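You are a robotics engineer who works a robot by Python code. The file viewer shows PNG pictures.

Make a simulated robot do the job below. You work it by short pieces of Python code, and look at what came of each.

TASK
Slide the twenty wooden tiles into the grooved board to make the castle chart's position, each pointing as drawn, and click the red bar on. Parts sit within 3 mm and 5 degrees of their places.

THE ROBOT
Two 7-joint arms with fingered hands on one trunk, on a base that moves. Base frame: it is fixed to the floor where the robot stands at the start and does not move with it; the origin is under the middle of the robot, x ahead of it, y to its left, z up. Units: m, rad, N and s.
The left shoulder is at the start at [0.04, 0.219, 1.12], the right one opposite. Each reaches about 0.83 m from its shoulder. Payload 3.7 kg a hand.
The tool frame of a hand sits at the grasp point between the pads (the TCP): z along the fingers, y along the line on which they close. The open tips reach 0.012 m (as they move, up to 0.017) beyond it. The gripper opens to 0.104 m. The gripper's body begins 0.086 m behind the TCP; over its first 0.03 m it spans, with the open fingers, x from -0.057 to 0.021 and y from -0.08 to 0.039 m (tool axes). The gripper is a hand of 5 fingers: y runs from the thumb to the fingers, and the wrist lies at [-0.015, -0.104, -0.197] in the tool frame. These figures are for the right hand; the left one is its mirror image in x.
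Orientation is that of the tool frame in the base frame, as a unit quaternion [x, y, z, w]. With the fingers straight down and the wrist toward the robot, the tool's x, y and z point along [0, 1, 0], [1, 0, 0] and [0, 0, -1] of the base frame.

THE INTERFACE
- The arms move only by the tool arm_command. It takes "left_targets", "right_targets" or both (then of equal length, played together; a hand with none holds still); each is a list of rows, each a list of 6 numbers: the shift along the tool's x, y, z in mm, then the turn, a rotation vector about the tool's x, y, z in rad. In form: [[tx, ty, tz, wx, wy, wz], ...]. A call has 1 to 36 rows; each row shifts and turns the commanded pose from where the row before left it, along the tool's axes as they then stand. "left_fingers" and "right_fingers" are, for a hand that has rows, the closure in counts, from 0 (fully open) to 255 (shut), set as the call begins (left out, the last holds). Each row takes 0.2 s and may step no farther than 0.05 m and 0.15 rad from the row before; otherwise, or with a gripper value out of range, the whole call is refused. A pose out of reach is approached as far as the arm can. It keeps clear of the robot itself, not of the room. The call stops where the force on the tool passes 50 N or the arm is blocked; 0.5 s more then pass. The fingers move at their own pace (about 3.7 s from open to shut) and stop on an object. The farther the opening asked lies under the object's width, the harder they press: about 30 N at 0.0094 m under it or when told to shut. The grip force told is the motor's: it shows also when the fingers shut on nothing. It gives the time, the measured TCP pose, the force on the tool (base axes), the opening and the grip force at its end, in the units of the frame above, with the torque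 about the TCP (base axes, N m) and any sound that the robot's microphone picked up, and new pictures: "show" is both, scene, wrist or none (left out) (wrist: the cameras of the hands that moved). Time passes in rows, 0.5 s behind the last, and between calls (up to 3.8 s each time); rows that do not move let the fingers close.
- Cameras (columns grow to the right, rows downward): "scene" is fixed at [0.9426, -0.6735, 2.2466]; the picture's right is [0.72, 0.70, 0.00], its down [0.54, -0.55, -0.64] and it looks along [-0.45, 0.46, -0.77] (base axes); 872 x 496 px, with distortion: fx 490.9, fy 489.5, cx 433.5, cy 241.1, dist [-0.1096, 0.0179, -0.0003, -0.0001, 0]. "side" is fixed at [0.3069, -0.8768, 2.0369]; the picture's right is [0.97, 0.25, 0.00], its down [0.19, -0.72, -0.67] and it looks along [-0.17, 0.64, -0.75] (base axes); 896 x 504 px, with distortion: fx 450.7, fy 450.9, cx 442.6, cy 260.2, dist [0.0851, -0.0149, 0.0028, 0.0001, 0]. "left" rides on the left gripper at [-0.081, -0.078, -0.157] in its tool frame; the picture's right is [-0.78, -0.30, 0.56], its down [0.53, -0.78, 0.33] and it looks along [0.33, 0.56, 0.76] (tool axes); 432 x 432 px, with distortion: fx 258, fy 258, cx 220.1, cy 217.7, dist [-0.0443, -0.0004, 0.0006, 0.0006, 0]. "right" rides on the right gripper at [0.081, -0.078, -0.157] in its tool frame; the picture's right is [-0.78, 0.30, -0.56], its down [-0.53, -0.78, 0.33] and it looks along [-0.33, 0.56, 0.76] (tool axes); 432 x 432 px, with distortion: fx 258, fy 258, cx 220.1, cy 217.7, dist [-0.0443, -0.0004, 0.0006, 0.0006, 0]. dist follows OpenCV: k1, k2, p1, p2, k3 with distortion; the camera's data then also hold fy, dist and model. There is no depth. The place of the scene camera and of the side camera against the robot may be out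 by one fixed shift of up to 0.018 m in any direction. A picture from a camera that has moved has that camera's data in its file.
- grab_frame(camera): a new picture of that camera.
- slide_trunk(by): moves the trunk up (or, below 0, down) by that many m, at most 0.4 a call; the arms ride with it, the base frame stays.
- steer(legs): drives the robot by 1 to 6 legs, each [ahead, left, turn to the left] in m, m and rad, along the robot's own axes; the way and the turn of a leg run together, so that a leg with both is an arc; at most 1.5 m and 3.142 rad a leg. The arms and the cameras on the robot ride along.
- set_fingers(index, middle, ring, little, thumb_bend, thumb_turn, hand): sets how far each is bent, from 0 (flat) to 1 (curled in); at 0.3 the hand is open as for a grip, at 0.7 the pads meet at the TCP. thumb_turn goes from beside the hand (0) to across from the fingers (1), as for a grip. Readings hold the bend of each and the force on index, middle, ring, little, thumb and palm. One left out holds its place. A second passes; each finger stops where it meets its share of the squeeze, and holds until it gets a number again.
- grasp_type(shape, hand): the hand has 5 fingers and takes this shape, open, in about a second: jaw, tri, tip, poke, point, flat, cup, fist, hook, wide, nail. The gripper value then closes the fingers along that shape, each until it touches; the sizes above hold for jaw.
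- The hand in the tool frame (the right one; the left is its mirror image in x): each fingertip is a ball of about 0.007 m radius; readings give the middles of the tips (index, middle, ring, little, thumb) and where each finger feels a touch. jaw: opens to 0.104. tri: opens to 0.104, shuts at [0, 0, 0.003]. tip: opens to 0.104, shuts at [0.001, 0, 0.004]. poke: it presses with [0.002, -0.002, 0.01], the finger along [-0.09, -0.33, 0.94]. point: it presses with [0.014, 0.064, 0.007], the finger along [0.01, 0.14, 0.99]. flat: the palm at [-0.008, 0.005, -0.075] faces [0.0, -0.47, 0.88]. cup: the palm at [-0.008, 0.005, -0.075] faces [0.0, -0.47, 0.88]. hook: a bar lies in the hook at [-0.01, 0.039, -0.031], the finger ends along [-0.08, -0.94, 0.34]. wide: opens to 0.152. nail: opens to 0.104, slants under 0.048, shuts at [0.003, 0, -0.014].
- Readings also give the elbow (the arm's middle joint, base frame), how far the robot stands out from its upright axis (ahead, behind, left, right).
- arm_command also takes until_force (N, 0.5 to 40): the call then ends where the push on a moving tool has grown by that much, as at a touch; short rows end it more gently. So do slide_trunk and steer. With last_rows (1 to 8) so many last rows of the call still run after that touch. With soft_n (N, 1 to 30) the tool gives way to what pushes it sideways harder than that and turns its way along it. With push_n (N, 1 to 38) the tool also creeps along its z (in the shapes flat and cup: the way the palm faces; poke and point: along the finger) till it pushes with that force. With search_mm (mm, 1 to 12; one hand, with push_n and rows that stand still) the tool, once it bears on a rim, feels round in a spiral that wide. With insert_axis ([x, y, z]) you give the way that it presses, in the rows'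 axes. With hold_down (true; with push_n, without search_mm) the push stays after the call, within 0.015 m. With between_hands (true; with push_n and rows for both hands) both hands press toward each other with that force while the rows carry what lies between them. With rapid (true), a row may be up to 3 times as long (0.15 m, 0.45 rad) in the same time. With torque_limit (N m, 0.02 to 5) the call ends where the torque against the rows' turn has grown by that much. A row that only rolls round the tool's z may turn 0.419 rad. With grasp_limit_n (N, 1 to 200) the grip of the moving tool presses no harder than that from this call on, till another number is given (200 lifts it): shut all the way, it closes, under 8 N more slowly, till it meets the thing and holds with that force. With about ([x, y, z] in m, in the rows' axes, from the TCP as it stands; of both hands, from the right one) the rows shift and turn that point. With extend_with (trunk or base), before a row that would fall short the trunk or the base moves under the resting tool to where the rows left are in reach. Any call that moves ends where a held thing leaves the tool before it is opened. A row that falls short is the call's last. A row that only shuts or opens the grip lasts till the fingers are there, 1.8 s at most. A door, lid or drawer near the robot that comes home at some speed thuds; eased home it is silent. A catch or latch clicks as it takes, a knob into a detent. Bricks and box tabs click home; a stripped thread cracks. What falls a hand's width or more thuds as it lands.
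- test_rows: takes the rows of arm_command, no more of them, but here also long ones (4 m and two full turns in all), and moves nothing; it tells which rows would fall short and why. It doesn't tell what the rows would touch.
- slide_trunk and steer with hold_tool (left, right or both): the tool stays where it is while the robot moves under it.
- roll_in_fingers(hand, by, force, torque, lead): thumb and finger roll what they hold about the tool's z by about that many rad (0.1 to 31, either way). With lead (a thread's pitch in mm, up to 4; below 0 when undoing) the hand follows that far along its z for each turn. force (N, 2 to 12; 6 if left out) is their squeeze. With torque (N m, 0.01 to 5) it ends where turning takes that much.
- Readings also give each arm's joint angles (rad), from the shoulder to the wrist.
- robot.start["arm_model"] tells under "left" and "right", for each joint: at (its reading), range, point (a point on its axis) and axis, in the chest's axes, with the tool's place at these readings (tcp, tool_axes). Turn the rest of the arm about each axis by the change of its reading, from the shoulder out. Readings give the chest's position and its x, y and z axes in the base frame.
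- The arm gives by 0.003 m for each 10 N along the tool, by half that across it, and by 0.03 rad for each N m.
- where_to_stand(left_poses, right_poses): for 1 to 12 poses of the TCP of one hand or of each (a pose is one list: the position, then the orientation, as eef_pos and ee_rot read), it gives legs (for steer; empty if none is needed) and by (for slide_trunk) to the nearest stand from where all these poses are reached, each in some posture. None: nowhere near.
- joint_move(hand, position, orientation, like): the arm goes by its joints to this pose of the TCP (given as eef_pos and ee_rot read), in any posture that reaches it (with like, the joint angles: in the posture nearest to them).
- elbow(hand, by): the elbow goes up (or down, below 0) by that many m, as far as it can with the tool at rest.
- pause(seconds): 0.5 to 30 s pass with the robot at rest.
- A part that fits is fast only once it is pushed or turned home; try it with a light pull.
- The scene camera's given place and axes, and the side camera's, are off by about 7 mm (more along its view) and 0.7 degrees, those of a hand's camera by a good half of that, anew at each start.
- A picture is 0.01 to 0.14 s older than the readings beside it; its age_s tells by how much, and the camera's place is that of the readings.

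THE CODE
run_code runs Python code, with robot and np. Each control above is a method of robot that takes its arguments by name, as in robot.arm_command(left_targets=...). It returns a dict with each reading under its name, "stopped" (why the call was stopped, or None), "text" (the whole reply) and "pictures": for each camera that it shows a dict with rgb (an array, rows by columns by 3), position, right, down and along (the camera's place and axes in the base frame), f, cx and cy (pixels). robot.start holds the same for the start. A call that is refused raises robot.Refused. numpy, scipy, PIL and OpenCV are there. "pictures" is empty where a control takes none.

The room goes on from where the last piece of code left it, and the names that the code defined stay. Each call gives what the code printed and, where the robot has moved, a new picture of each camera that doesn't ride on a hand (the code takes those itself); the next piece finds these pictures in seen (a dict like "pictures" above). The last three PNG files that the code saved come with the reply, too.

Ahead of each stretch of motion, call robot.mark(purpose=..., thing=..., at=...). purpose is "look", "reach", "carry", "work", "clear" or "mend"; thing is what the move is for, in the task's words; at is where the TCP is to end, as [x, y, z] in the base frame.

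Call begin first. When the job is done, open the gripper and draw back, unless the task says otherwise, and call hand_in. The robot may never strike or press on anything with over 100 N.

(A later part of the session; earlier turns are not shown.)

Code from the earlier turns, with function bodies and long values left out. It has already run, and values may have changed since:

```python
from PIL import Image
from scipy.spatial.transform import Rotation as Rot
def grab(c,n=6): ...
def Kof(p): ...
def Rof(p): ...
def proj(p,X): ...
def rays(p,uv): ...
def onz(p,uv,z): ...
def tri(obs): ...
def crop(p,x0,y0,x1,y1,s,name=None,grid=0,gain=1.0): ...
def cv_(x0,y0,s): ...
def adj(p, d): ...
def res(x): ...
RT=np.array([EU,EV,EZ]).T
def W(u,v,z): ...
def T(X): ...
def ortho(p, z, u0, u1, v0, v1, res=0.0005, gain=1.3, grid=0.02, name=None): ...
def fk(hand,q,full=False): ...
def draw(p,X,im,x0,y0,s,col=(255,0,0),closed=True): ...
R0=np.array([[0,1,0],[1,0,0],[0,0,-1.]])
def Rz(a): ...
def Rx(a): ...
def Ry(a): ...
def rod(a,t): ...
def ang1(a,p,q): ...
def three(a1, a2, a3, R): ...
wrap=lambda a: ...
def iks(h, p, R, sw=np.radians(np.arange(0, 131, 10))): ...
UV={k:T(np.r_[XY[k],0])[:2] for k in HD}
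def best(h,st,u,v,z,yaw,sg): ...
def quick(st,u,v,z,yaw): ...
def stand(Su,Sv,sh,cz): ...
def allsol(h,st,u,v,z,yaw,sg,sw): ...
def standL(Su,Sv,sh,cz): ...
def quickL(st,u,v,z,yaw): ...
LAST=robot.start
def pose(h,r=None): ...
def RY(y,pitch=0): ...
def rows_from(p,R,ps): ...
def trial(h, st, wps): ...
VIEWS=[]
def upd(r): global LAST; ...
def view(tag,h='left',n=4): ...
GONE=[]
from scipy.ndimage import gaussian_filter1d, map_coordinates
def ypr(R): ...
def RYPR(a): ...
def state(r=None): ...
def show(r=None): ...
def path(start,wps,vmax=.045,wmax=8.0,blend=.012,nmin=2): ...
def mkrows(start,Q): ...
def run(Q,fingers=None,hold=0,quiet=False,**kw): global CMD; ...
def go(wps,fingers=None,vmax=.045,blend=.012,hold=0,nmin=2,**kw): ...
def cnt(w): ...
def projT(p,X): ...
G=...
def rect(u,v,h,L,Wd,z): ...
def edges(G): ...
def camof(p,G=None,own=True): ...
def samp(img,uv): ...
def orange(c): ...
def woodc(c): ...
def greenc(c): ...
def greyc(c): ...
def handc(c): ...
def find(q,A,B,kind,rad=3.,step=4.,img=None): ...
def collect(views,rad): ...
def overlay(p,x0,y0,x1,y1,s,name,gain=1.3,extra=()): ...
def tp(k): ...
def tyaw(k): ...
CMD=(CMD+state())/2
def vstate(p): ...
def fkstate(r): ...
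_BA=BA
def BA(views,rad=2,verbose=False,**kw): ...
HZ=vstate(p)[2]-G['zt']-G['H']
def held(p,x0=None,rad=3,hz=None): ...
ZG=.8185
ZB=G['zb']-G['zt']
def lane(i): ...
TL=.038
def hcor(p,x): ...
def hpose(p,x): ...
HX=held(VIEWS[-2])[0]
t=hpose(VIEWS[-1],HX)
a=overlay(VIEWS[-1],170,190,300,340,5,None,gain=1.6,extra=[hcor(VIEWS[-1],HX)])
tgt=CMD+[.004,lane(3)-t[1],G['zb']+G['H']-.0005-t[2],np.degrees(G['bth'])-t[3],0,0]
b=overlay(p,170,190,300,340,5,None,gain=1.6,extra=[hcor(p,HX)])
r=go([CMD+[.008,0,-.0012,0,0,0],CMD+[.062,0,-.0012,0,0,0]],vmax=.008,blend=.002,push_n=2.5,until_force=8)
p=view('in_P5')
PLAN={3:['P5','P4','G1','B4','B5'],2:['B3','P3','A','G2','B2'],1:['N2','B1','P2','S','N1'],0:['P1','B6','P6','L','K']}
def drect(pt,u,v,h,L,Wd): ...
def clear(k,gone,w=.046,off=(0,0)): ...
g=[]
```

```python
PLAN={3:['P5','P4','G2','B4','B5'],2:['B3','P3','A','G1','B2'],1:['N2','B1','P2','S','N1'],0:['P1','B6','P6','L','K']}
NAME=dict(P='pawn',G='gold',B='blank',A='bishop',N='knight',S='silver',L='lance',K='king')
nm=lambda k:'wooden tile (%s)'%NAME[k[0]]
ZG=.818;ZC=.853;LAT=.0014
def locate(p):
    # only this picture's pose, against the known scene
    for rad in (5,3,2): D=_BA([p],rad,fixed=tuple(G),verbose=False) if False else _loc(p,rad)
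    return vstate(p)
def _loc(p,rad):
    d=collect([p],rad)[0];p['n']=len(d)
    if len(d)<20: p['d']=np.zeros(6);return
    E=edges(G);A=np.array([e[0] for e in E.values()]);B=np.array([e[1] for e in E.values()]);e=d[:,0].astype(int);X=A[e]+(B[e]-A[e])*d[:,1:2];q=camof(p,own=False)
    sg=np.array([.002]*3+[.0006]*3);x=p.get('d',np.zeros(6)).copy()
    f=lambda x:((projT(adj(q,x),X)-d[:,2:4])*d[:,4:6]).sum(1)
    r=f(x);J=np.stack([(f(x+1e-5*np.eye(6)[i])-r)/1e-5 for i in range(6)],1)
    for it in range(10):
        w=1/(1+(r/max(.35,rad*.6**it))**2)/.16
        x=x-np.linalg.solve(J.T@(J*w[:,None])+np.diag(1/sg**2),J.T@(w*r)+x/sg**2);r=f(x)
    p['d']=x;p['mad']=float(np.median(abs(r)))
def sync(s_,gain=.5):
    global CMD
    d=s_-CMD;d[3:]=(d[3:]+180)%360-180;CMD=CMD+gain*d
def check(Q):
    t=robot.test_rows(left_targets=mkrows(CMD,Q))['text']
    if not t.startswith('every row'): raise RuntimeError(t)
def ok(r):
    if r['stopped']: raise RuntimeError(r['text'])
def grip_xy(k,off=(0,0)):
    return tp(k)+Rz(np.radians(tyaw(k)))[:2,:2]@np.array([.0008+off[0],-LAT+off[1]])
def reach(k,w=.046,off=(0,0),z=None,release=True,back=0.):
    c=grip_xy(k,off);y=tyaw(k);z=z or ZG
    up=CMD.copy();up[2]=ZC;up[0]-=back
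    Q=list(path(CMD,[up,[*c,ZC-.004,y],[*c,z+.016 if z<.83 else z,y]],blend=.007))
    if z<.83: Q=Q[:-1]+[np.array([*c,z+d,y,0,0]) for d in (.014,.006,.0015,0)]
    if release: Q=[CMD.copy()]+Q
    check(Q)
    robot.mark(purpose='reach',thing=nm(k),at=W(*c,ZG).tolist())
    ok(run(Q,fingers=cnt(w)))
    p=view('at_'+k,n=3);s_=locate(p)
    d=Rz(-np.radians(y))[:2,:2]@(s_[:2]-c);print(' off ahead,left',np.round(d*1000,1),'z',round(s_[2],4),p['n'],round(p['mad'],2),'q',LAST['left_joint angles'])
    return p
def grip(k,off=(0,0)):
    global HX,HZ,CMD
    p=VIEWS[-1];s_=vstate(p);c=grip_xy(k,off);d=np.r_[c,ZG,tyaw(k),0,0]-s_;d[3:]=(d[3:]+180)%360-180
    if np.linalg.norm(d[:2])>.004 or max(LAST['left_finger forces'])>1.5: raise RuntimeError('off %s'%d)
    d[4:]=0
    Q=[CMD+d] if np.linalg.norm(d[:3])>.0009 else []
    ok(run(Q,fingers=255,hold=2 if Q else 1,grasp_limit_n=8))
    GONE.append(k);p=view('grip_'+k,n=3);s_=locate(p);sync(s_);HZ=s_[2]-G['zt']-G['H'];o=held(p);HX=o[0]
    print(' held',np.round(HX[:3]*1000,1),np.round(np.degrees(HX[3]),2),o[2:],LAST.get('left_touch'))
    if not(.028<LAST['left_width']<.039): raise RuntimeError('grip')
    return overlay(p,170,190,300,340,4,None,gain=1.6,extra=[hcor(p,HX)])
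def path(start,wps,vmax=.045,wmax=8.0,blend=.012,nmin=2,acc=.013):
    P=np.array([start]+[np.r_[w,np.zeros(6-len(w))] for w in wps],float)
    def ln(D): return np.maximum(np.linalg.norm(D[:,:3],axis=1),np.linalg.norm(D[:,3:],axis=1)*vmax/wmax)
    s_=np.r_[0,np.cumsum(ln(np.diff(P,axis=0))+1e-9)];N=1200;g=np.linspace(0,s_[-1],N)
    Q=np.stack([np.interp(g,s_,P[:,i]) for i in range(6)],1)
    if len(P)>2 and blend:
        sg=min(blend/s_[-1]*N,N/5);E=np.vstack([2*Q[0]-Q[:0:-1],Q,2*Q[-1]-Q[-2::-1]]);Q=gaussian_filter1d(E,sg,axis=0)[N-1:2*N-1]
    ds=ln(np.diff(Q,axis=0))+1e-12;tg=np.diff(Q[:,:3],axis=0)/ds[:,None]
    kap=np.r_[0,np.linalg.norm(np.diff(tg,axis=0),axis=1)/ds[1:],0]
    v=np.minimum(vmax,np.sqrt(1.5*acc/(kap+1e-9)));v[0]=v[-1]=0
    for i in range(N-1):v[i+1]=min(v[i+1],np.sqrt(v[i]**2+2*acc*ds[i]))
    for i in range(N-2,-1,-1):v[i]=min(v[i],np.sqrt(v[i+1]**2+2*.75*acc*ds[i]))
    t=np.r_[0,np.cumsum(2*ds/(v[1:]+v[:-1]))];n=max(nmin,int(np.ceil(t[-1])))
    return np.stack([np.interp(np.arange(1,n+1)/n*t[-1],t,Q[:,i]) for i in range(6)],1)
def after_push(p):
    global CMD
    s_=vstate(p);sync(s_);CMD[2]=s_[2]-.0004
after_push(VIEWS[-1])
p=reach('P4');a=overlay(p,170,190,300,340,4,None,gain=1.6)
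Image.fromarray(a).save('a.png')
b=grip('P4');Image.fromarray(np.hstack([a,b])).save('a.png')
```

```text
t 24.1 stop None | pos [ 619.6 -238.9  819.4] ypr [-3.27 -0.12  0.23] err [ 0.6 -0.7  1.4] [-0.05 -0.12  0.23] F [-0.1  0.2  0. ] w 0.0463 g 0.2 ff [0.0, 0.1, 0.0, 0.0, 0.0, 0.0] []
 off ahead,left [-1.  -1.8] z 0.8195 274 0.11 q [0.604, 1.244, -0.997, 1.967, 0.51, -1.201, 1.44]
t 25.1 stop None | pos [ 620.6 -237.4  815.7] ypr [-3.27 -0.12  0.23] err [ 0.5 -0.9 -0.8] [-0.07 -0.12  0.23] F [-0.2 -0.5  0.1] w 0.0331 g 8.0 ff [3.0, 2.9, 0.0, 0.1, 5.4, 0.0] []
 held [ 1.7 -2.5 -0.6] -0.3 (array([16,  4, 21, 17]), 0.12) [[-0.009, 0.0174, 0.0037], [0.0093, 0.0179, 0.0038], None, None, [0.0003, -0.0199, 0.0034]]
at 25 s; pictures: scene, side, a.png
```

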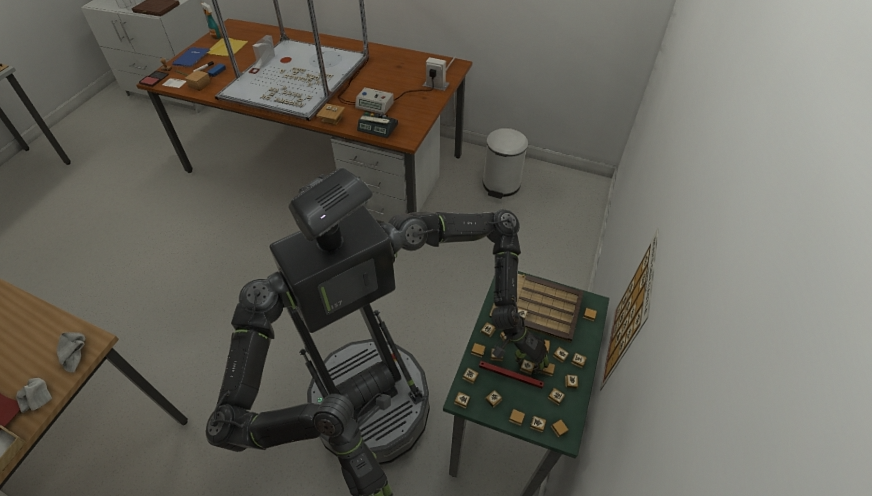

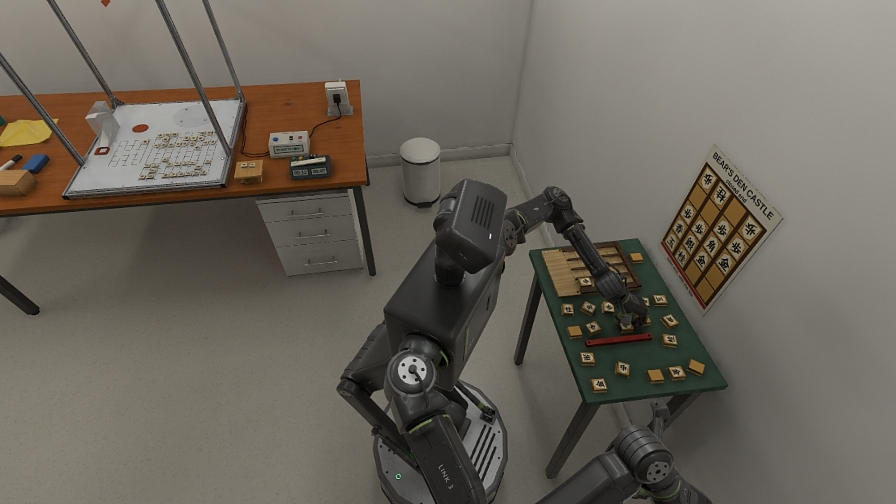

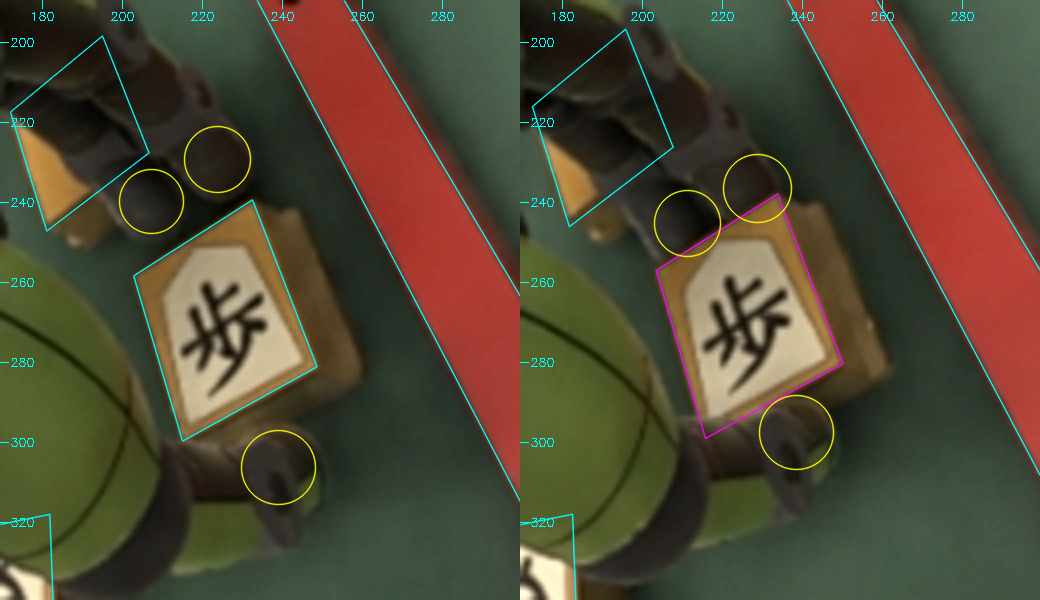

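```python
U0=.484
def carry(k,l):
    up=CMD.copy();up[2]=ZC;up[4:]=0
    v=lane(l)-HX[0];y=np.degrees(G['bth']-HX[3]);z=G['zb']+G['H']+HX[2]+.003
    Q=path(CMD,[up,[U0-.003,v,ZC,y],[U0,v,z,y]],blend=.007);check(Q)
    robot.mark(purpose='carry',thing=nm(k),at=W(U0,v,z).tolist())
    ok(run(Q))
    p=view('pre_'+k,n=3);s_=locate(p);t=hpose(p,HX)
    print(' tile off lane %.1f mm, over floor %.1f mm, yaw %.2f'%((t[1]-lane(l))*1000,(t[2]-G['zb']-G['H'])*1000,t[3]),p['n'],round(p['mad'],2),'q',LAST['left_joint angles'])
    if not(.028<LAST['left_width']<.039): raise RuntimeError('grip')
    return overlay(p,170,190,300,340,4,None,gain=1.6,extra=[hcor(p,HX)])
def slide(k,l,uend=.549):
    t=hpose(VIEWS[-1],HX);dv=lane(l)-t[1];dz=min(0,G['zb']+G['H']+.0005-t[2]);dy=np.degrees(G['bth'])-t[3]
    if abs(dv)>.004 or abs(dy)>2: raise RuntimeError('off')
    robot.mark(purpose='work',thing=nm(k),at=W(uend,lane(l),CMD[2]+dz).tolist())
    r=go([CMD+[.006,dv,dz,dy,0,0],CMD+[uend-t[0],dv,dz,dy,0,0]],vmax=.008,blend=.002,push_n=2,until_force=8)
    p=view('in_'+k,n=3);locate(p);after_push(p);print(' tile',hpose(p,HX),lane(l));ok(r)
    return overlay(p,170,190,300,340,4,None,gain=1.6,extra=[hcor(p,HX)])
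def save(ims,name='a.png',n=3):
    ims=list(ims)
    while len(ims)>n and len(ims)%n: ims.append(ims[0]*0)
    Image.fromarray(np.vstack([np.hstack(ims[i:i+n]) for i in range(0,len(ims),n)])).save(name)
a=carry('P4',3);save([a]);b=slide('P4',3);save([a,b])
crop(VIEWS[-1],0,0,432,432,2,'b.png',gain=1.3);
```

```text
t 28.0 stop None | pos [483.9 -62.8 833.2] ypr [0.13 0.16 0.03] err [-0.1  2.   0.9] [-0.03  0.16  0.03] F [-0.6 -0.4 -0.1] w 0.0309 g 8.0 ff [4.0, 3.8, 0.0, 0.0, 7.8, 0.0] []
 tile off lane 0.3 mm, over floor 4.7 mm, yaw -0.16 306 0.1 q [0.45, 1.934, -1.457, 2.393, 0.031, -0.819, 2.105]
t 31.3 stop None | pos [549.8 -63.8 827.8] ypr [0.13 0.22 0.13] err [-1.8  1.3 -0.3] [-0.04  0.22  0.13] F [-1.  -0.2  2. ] w 0.032 g 8.1 ff [4.0, 4.1, 0.0, 0.1, 8.8, 0.1] []
 tile [ 0.5473 -0.0618  0.8292 -0.1753] -0.06306318885383272
at 31 s; pictures: scene, side, a.png, b.png
```

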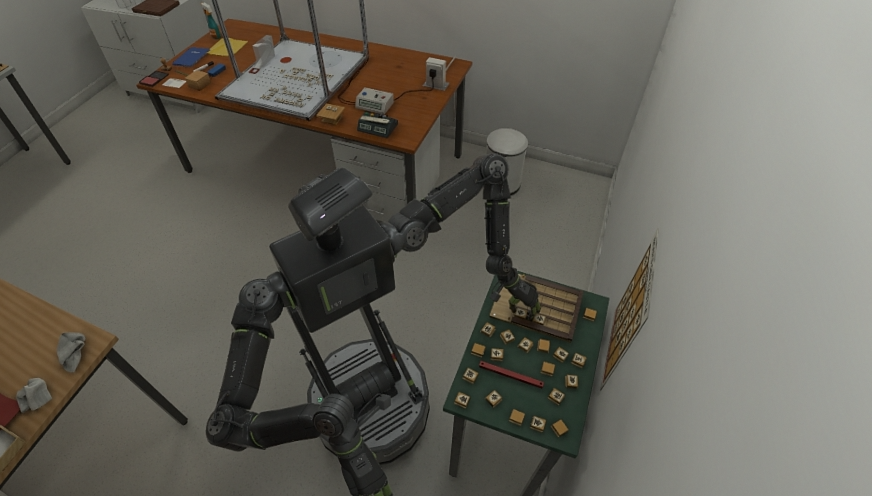

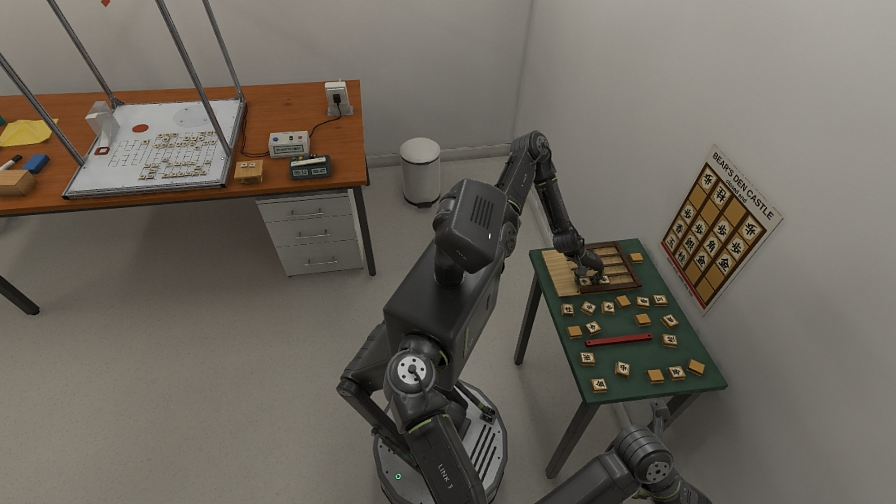

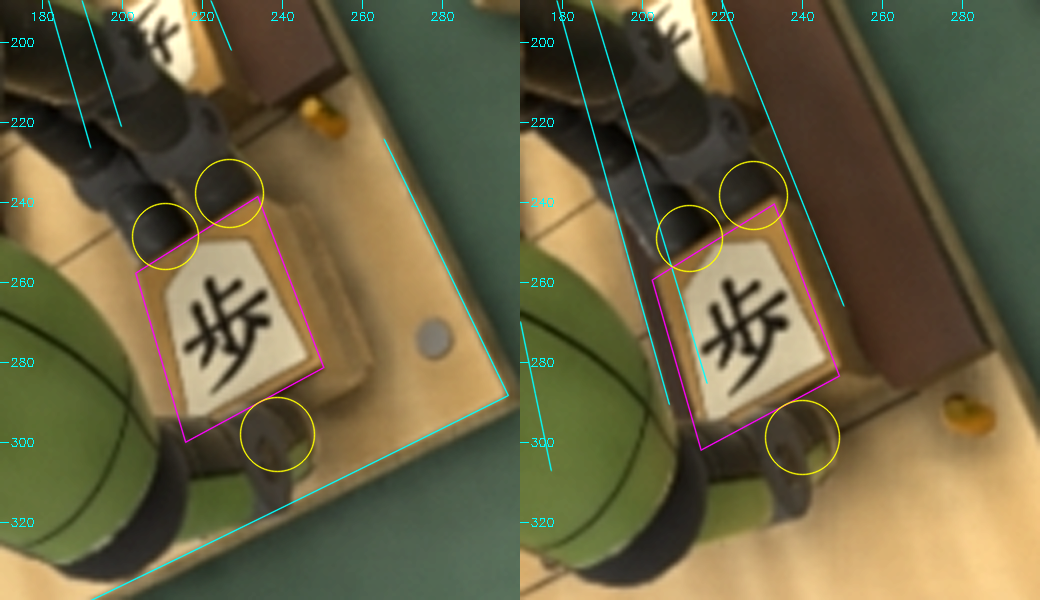

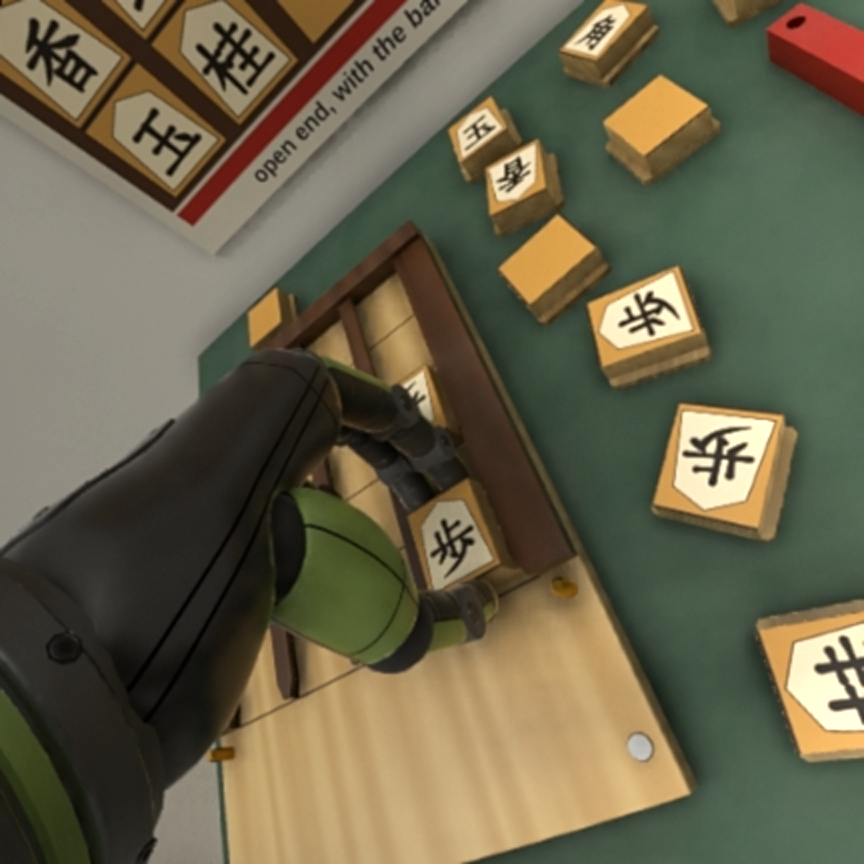

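```python
def grip(k,off=(0,0)):
    global HX,HZ,CMD
    p=VIEWS[-1];s_=vstate(p);c=grip_xy(k,off);d=np.r_[c,ZG,tyaw(k),0,0]-s_;d[3:]=(d[3:]+180)%360-180
    if np.linalg.norm(d[:2])>.004 or max(LAST['left_finger forces'])>1.5: raise RuntimeError('off %s'%d)
    d[4:]=0;d[2]*=.5;d[:2]*=.85
    Q=[CMD+d] if np.linalg.norm(d[:3])>.0009 else []
    ok(run(Q,fingers=255,hold=2 if Q else 1,grasp_limit_n=8))
    GONE.append(k);p=view('grip_'+k,n=3);s_=locate(p);sync(s_);HZ=s_[2]-G['zt']-G['H'];o=held(p);HX=o[0]
    print(' held',np.round(HX[:3]*1000,1),np.round(np.degrees(HX[3]),2),o[2:],LAST.get('left_touch'))
    if not(.028<LAST['left_width']<.039): raise RuntimeError('grip')
    return overlay(p,170,190,300,340,4,None,gain=1.6,extra=[hcor(p,HX)])
def tile(k,l,w=.046,off=(0,0),uend=.549,**kw):
    print('==',k,l)
    p=reach(k,w,off,**kw);overlay(p,0,0,432,432,2,'b.png')
    IM.append(grip(k,off));save(IM);IM.append(carry(k,l));save(IM);IM.append(slide(k,l,uend));save(IM)
IM=[]
tile('G2',3);tile('B4',3)
crop(VIEWS[-1],0,0,432,432,2,'b.png',gain=1.3);
```

```text
== G2 3
t 36.1 stop None | pos [ 697.  -404.9  818.1] ypr [-1.37 -0.13 -0.19] err [ 1.5 -0.3  0.1] [ 0.03 -0.13 -0.19] F [-0.2 -0.4  1.2] w 0.046 g 0.0 ff [0.0, 0.0, 0.0, 0.0, 0.1, 0.1] []
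 off ahead,left [ 1.9 -0.9] z 0.818 48 0.06 q [0.888, 0.66, -0.977, 1.382, 0.431, -1.333, 1.223]
t 37.2 stop None | pos [ 695.5 -402.7  818.2] ypr [-1.37 -0.13 -0.19] err [1.6 1.  0.2] [ 0.01 -0.13 -0.19] F [ 0.5 -0.4  0.2] w 0.0341 g 7.9 ff [2.8, 2.4, 0.1, 0.0, 5.4, 0.1] []
 held [ 0.9 -1.8  1.1] 0.69 (array([16,  4, 20, 17]), 0.15) [[-0.0085, 0.0192, 0.0037], [0.0093, 0.0197, 0.0044], None, None, [-0.0003, -0.0184, 0.0028]]
t 40.9 stop None | pos [484.1 -63.  834.3] ypr [-0.8  -0.19  0.13] err [0.1 1.  0.2] [ 0.04 -0.19  0.13] F [ 0.7 -0.7 -0.4] w 0.0328 g 8.2 ff [4.1, 3.4, 0.1, 0.1, 7.5, 0.0] []
 tile off lane -0.3 mm, over floor 3.1 mm, yaw -0.12 307 0.08 q [0.374, 1.948, -1.405, 2.4, -0.01, -0.81, 2.149]
t 44.1 stop None | pos [551.2 -63.4 828.2] ypr [-0.8  -0.19  0.13] err [-0.4  0.2 -3.3] [ 0.07 -0.19  0.13] F [-0.4  0.4  1. ] w 0.0338 g 7.9 ff [3.8, 4.6, 0.0, 0.0, 7.7, 0.0] []
 tile [ 0.5497 -0.0632  0.828  -0.2355] -0.06306318885383272
== B4 3
t 48.7 stop None | pos [ 631.1 -406.4  817.7] ypr [-2.7   0.25 -0.04] err [-0.6 -0.  -0.3] [ 0.21  0.25 -0.04] F [ 0.5 -0.3  0.5] w 0.0465 g 0.0 ff [0.0, 0.0, 0.0, 0.0, 0.0, 0.0] []
 off ahead,left [-1.1  0.2] z 0.8186 72 0.12 q [0.775, 0.681, -0.937, 1.641, 0.363, -1.485, 1.306]
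t 49.8 stop None | pos [ 632.2 -407.   818.3] ypr [-2.7   0.16  0.03] err [-0.4 -0.4  0.6] [0.45 0.16 0.03] F [ 0.  -0.8 -0.5] w 0.0362 g 8.1 ff [2.3, 1.8, 0.1, 0.0, 4.2, 0.0] []
 held [2.2 0.5 1.4] -0.18 (array([16,  4, 20, 17]), 0.13) [[-0.0088, 0.0196, 0.0039], [0.009, 0.019, 0.0035], None, None, [0.0, -0.0193, 0.0034]]
t 53.5 stop None | pos [486.2 -64.5 833.7] ypr [-0.38  0.06  0.1 ] err [ 2.2  0.7 -0.6] [-0.41  0.06  0.1 ] F [-1.3  0.7 -0.4] w 0.0342 g 8.1 ff [3.7, 3.1, 0.0, 0.0, 6.9, 0.0] []
 tile off lane 0.9 mm, over floor 2.6 mm, yaw -0.65 300 0.1 q [0.248, 1.95, -1.3, 2.393, -0.017, -0.815, 2.204]
t 56.4 stop None | pos [547.1 -66.  828.9] ypr [0.29 0.13 0.19] err [ 2.   0.1 -3.4] [-0.25  0.13  0.19] F [-0.8  1.3  3.3] w 0.0337 g 7.7 ff [3.6, 4.1, 0.1, 0.1, 7.8, 0.1] []
 tile [ 0.5471 -0.0647  0.8284  0.2353] -0.06306318885383272
at 56 s; pictures: scene, side, a.png, b.png
```

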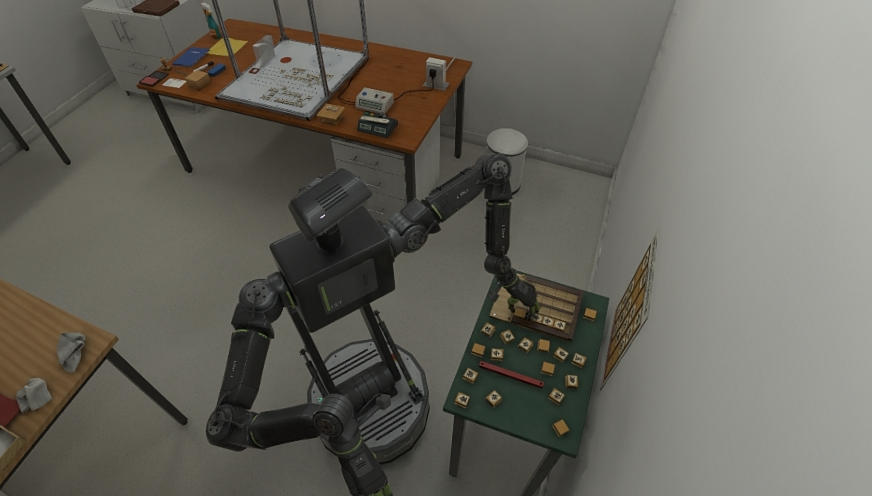

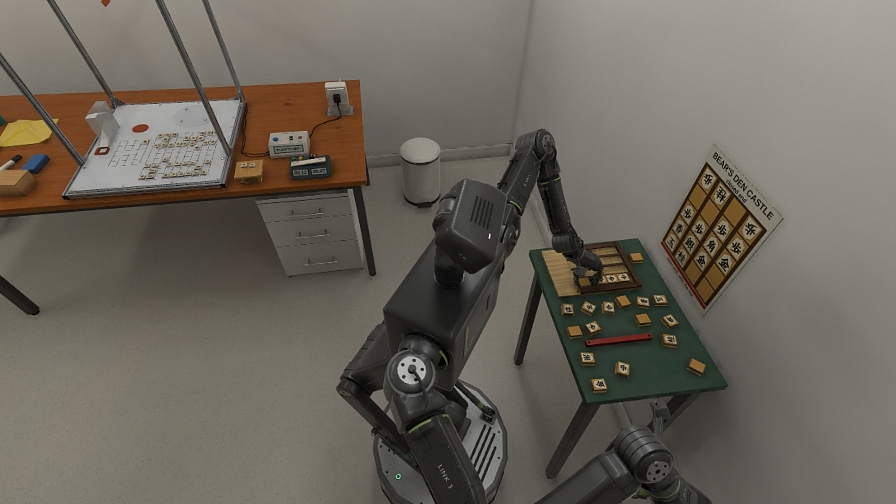

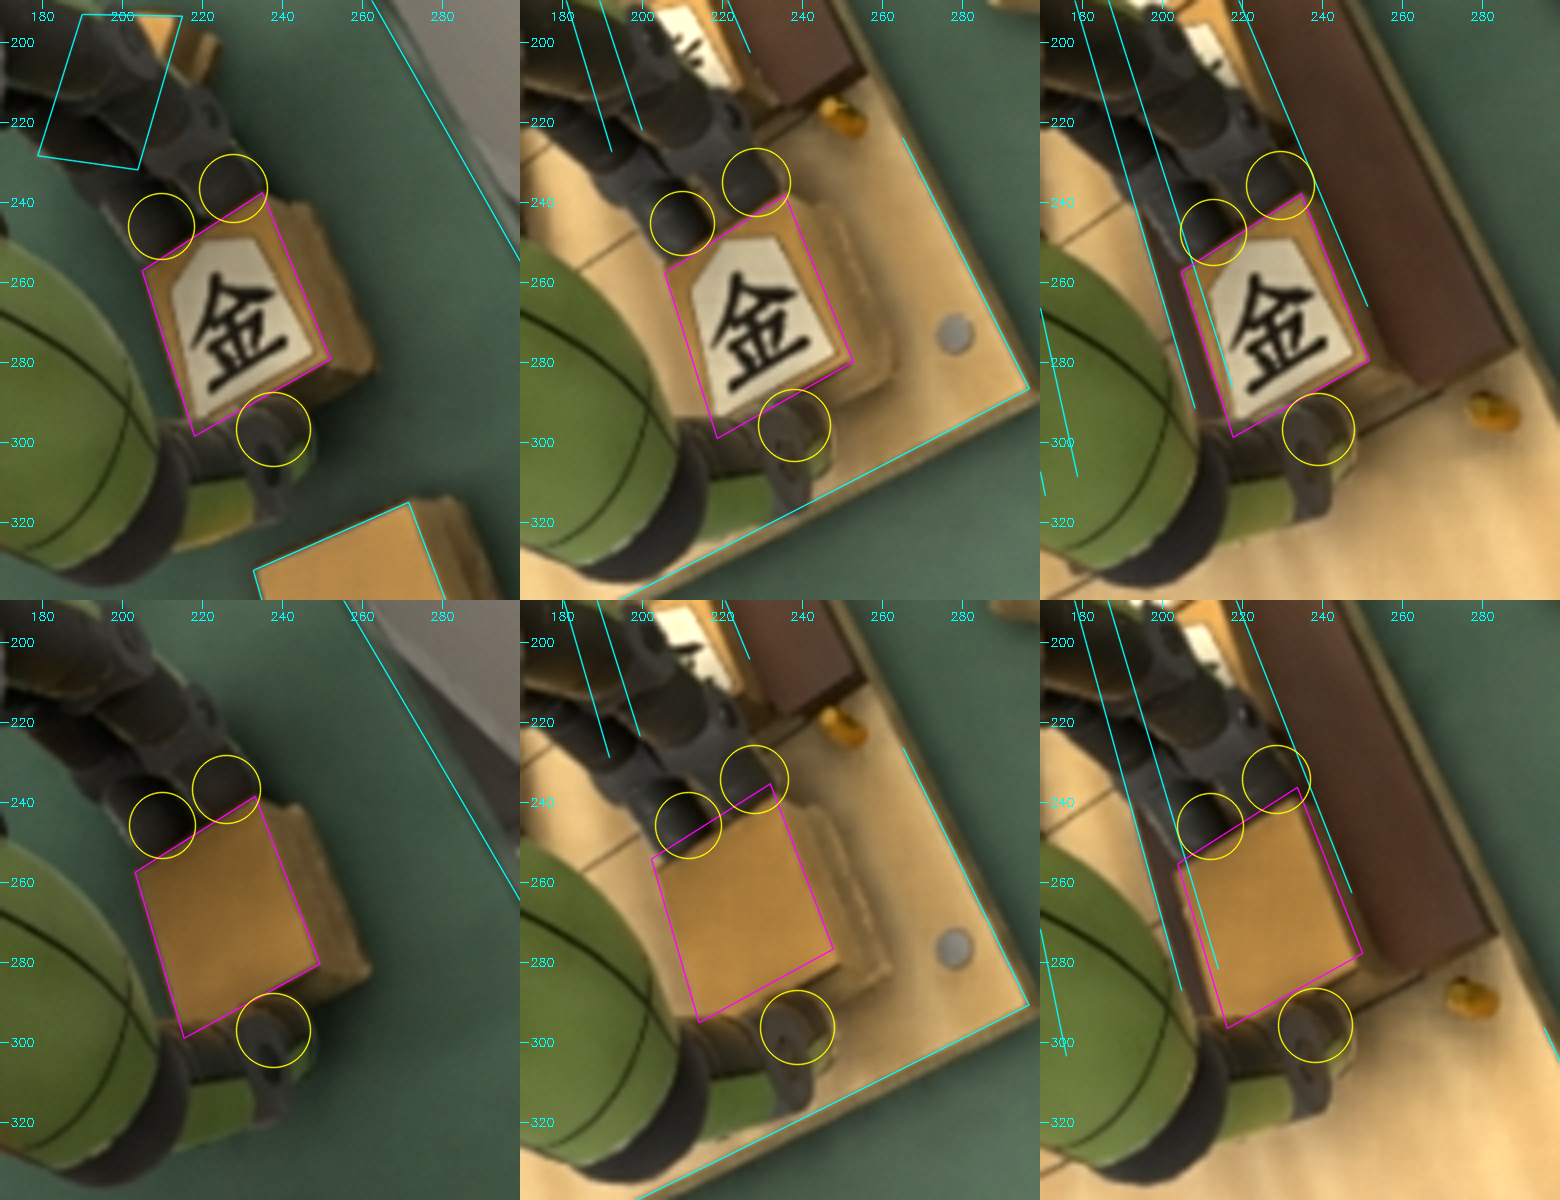

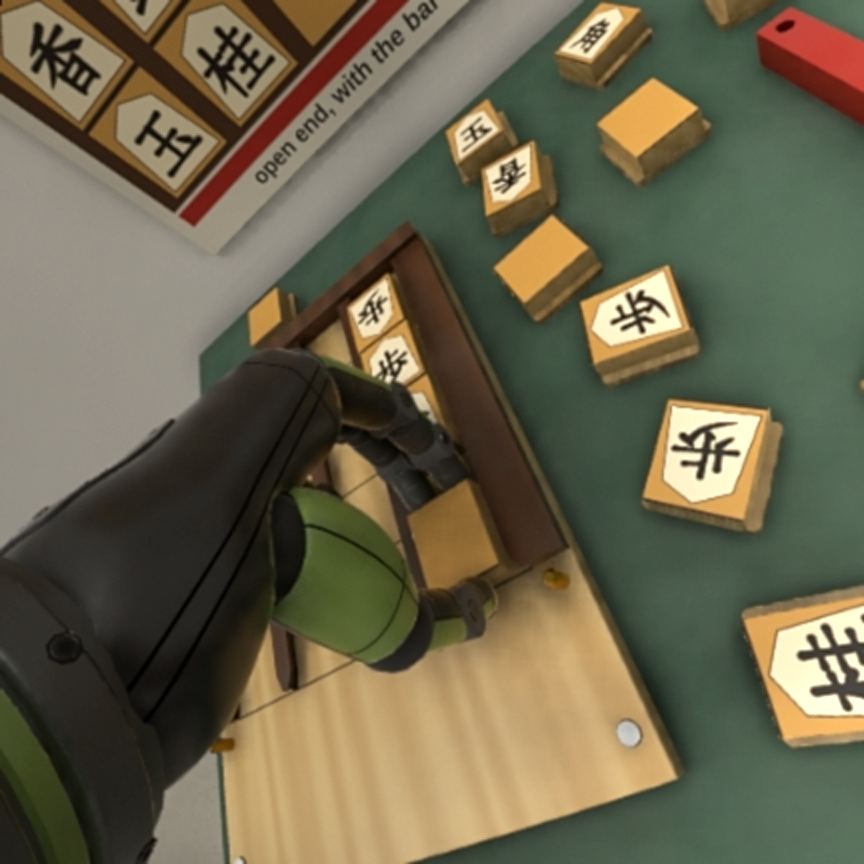

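```python
q=camof(VIEWS[-1]);zt_=G['zb']+G['H']
f=T(onz(q,[[389/2,274/2],[347/2,303/2],[468/2,478/2],[409/2,516/2]],zt_));print(f,'finger room',f[:2,0].mean()-3*TL-f[2:,0].mean())
IM=[]
tile('B5',3,uend=.521)
crop(VIEWS[-1],0,0,432,432,2,'b.png',gain=1.3);
ortho(camof(VIEWS[-1]),zt_,.47,.75,-.12,.02,res=.0003,grid=.01,name='c.png');
```

```text
[[ 0.6938 -0.0803  0.8299]
 [ 0.6985 -0.0503  0.8299]
 [ 0.5622 -0.0802  0.8299]
 [ 0.5619 -0.0498  0.8299]] finger room 0.020108985326676154
== B5 3
t 61.3 stop None | pos [ 757.3 -396.1  818.5] ypr [-40.38  -0.44  -0.18] err [-0.4 -0.2  0.5] [-0.29 -0.44 -0.18] F [ 0.5 -0.1 -0.7] w 0.0467 g 0.1 ff [0.0, 0.0, 0.0, 0.1, 0.0, 0.0] []
 off ahead,left [-0.9 -1.7] z 0.819 70 0.08 q [0.883, 0.648, -0.73, 1.035, 0.88, -0.937, 0.079]
t 62.4 stop None | pos [ 759.3 -394.3  817. ] ypr [-39.96  -0.25  -0.04] err [ 0.2  1.1 -0.5] [-0.08 -0.25 -0.04] F [ 0.4 -0.8 -0.8] w 0.0354 g 8.1 ff [2.6, 2.0, 0.0, 0.0, 4.5, 0.0] []
 held [ 2.5 -0.7  1.5] -2.94 (array([16,  5, 20, 17]), 0.15) [[-0.0077, 0.0187, 0.0041], [0.0086, 0.02, 0.004], None, None, [-0.0011, -0.0188, 0.0029]]
t 66.3 stop None | pos [485.1 -67.  834.4] ypr [2.61 0.   0.  ] err [ 1.1 -1.5 -0. ] [-0.19  0.    0.  ] F [ 0.2  0.4 -0.6] w 0.0332 g 7.9 ff [4.0, 3.2, 0.1, 0.0, 7.2, 0.1] []
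 tile off lane -3.0 mm, over floor 4.0 mm, yaw -0.34 291 0.09 q [0.169, 1.946, -1.222, 2.407, 0.014, -0.864, 2.251]
t 68.3 stop None | pos [523.5 -65.4 829. ] ypr [2.61 0.   0.  ] err [ 2.5 -2.9 -1.9] [-0.38  0.    0.  ] F [-1.5 -3.1  1.1] w 0.033 g 8.1 ff [3.5, 3.5, 0.0, 0.1, 7.6, 0.0] []
 tile [ 0.5227 -0.0631  0.8284 -0.2421] -0.06306318885383272
at 68 s; pictures: scene, side, a.png, b.png, c.png
```

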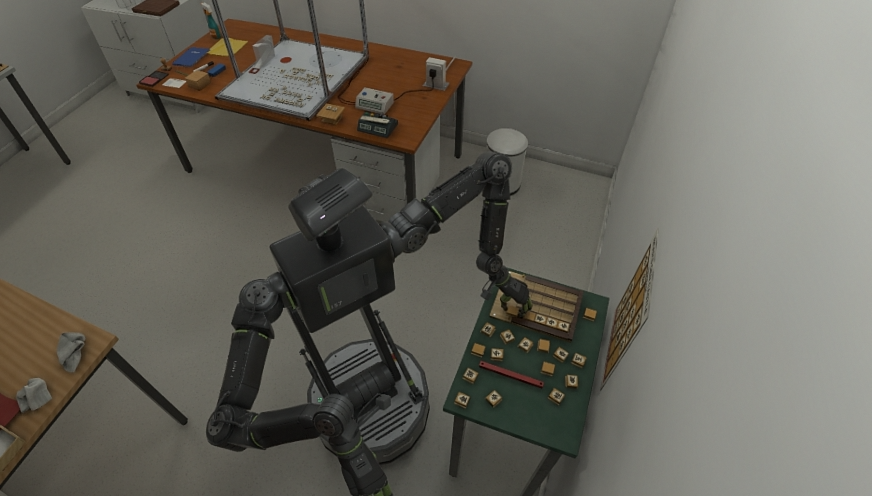

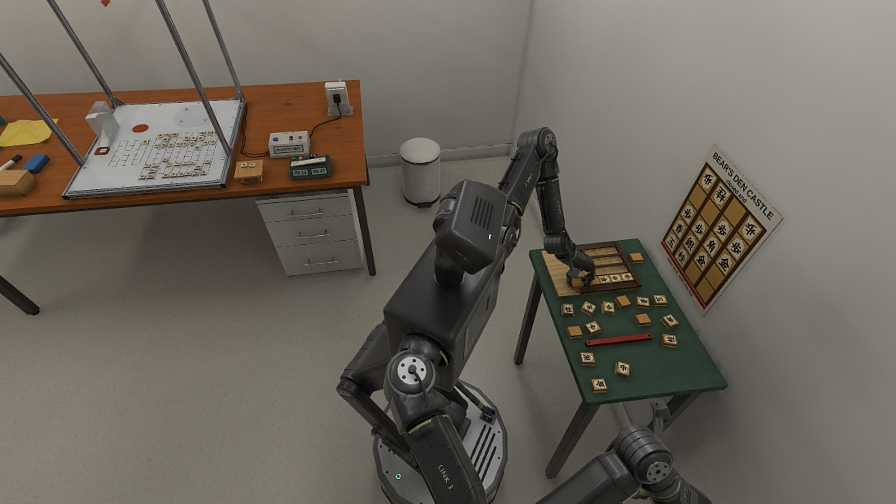

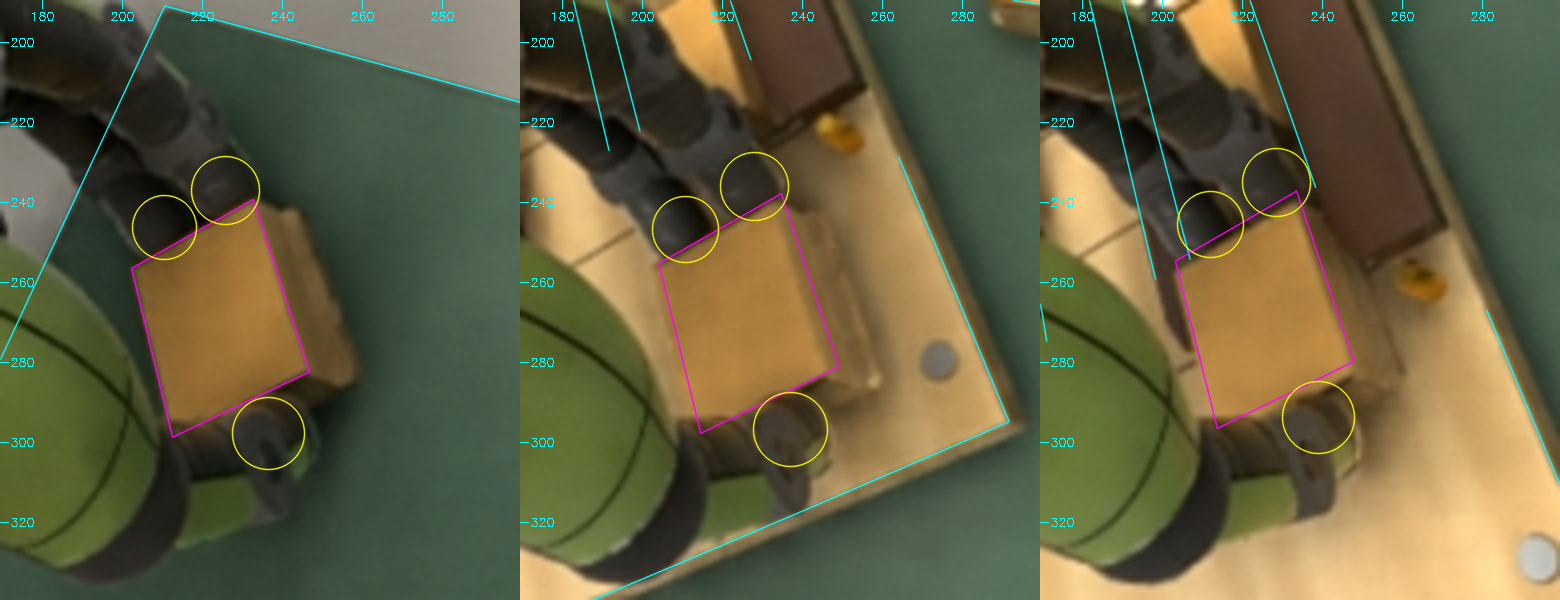

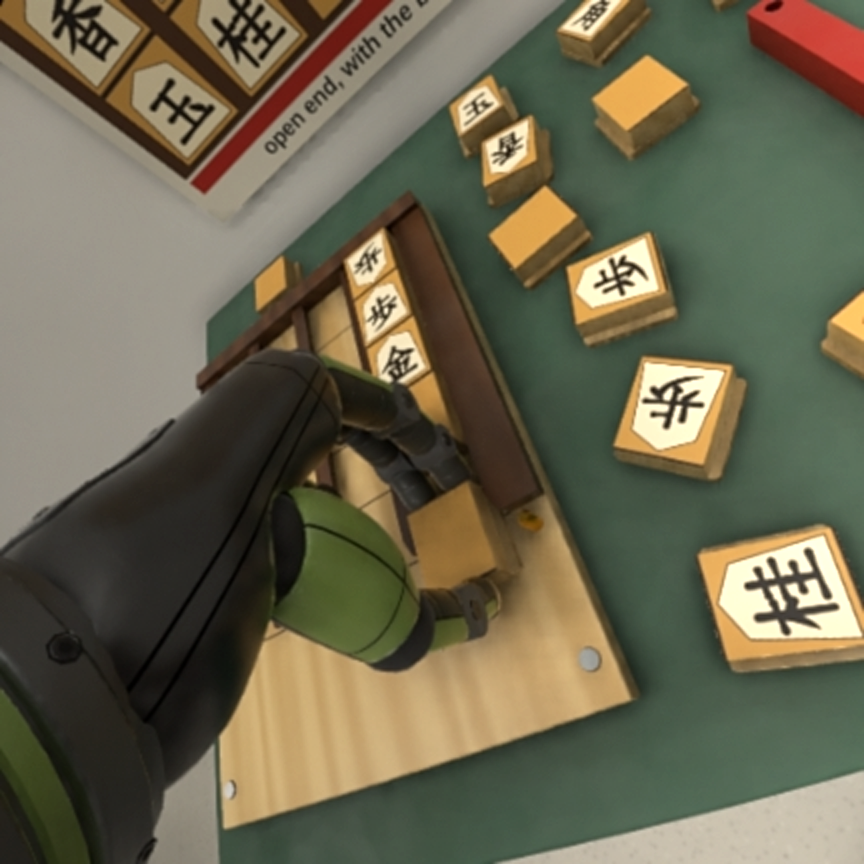

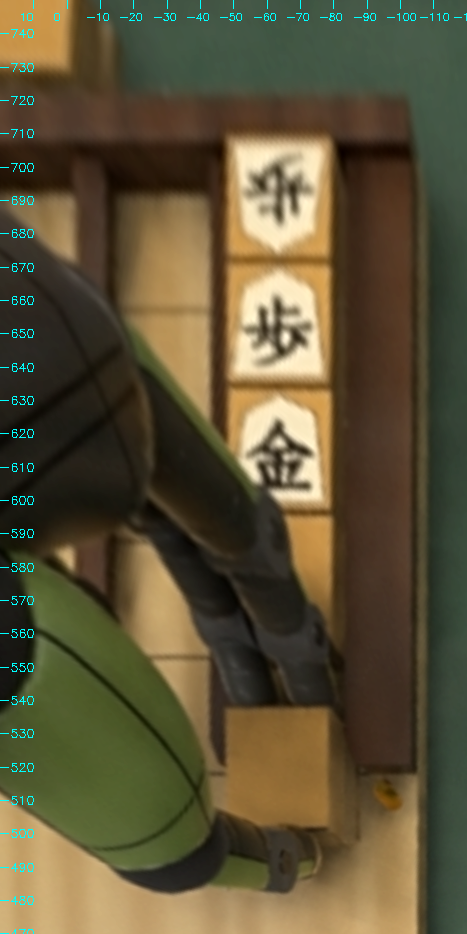

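```python
Rs=[];ts=[]
for p in VIEWS:
    if p['cam']!='left':continue
    pp,R=pose('left',p['read']);Rs.append(R.T@RT.T@Rof(p).T);ts.append(R.T@(T(p['position'])-pp))
RM=Rot.from_matrix(np.array(Rs)).mean().as_matrix();TM=np.median(ts,0);print(TM,np.std(ts,0))
def ppose(p):
    R=RT.T@Rof(p).T@RM.T;return T(p['position'])-R@TM,R
def vstate(p):
    pp,R=ppose(p);q0=camof(p,own=False);q1=camof(p)
    D=RT.T@Rof(q1).T@Rof(q0)@RT
    return np.r_[T(q1['position'])+D@(pp-T(q0['position'])),ypr(D@R)]
def fixread(p):
    if p['cam']=='left':
        pp,R=ppose(p);p['read']=dict(p['read'],left_eef_pos=list(RT@pp),left_ee_rot=list(Rot.from_matrix(RT@R).as_quat()))
    return p
for p in VIEWS:fixread(p)
_view=view
def view(tag,h='left',n=3): return fixread(_view(tag,h,n))
after_push(VIEWS[-1]);print(CMD,vstate(VIEWS[-1]))
THUMB=np.array([-LAT*-1,-.0285,.0035])
def by_thumb(u,v,z,y,pitch):
    return np.r_[np.array([u,v,z])-RYPR([y,pitch,0])@THUMB,y,pitch,0]
def home(k,l,uend=.5235):
    t=CMD[:3]+RYPR(CMD[3:])@THUMB;z=G['zb']+.0125;y=CMD[3]
    Q=[CMD.copy()]+[by_thumb(t[0]+du,t[1]+(lane(l)-t[1])*f,t[2]+(z-t[2])*f,y*(1-f),-20*f) for f,du in [(.2,0),(.55,.001),(.85,.003),(1,.007)]]
    n=int(np.ceil((uend-.003-t[0]-.007)/.0048))
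    Q+=[by_thumb(u,lane(l),z,0,-20) for u in list(np.linspace(t[0]+.007,uend-.003,n+1)[1:])+[uend-.001,uend]]
    check(Q)
    robot.mark(purpose='work',thing=nm(k),at=(RT@Q[-1][:3]).tolist())
    r=run(Q,fingers=cnt(.042),until_force=6)
    p=view('home_'+k);s_=locate(p);print(s_,'thumb',s_[:3]+RYPR(s_[3:])@np.array(r['left_fingertips'][4]),r['left_fingertips'],r.get('left_touch'))
    sync(s_,1. if r['stopped'] else .5)
    return p
p=home('B5',3)
crop(p,0,0,432,432,2,'b.png',gain=1.3);
ortho(camof(p),zt_,.47,.75,-.12,.02,res=.0003,grid=.01,name='c.png');
```

```text
[-0.0805 -0.0786 -0.1578] [0.0008 0.0008 0.0006]
[ 0.5222 -0.0648  0.8297  2.6862  0.046  -0.0575] [ 0.5222 -0.0656  0.8301  2.5265  0.0983 -0.0752]
t 71.8 stop None | pos [548.8 -63.1 837.3] ypr [  0.09 -19.99   0.24] err [-0.3  1.4 -1.2] [0.09 0.01 0.24] F [-2.3 -0.5  1.2] w 0.0439 g 0.1 ff [0.0, 0.0, 0.0, 0.1, 1.9, 0.1] []
[  0.549   -0.0637   0.8388   0.1343 -19.9977   0.2897] thumb [ 0.5212 -0.0635  0.8252] [[-0.0091, 0.0281, 0.0037], [0.0078, 0.0291, 0.0037], [0.0247, -0.0074, -0.0556], [0.0357, -0.0088, -0.0618], [0.0002, -0.0308, 0.0032]] [None, None, None, None, [0.0004, -0.0257, 0.005]]
at 72 s; pictures: scene, side, b.png, c.png
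```

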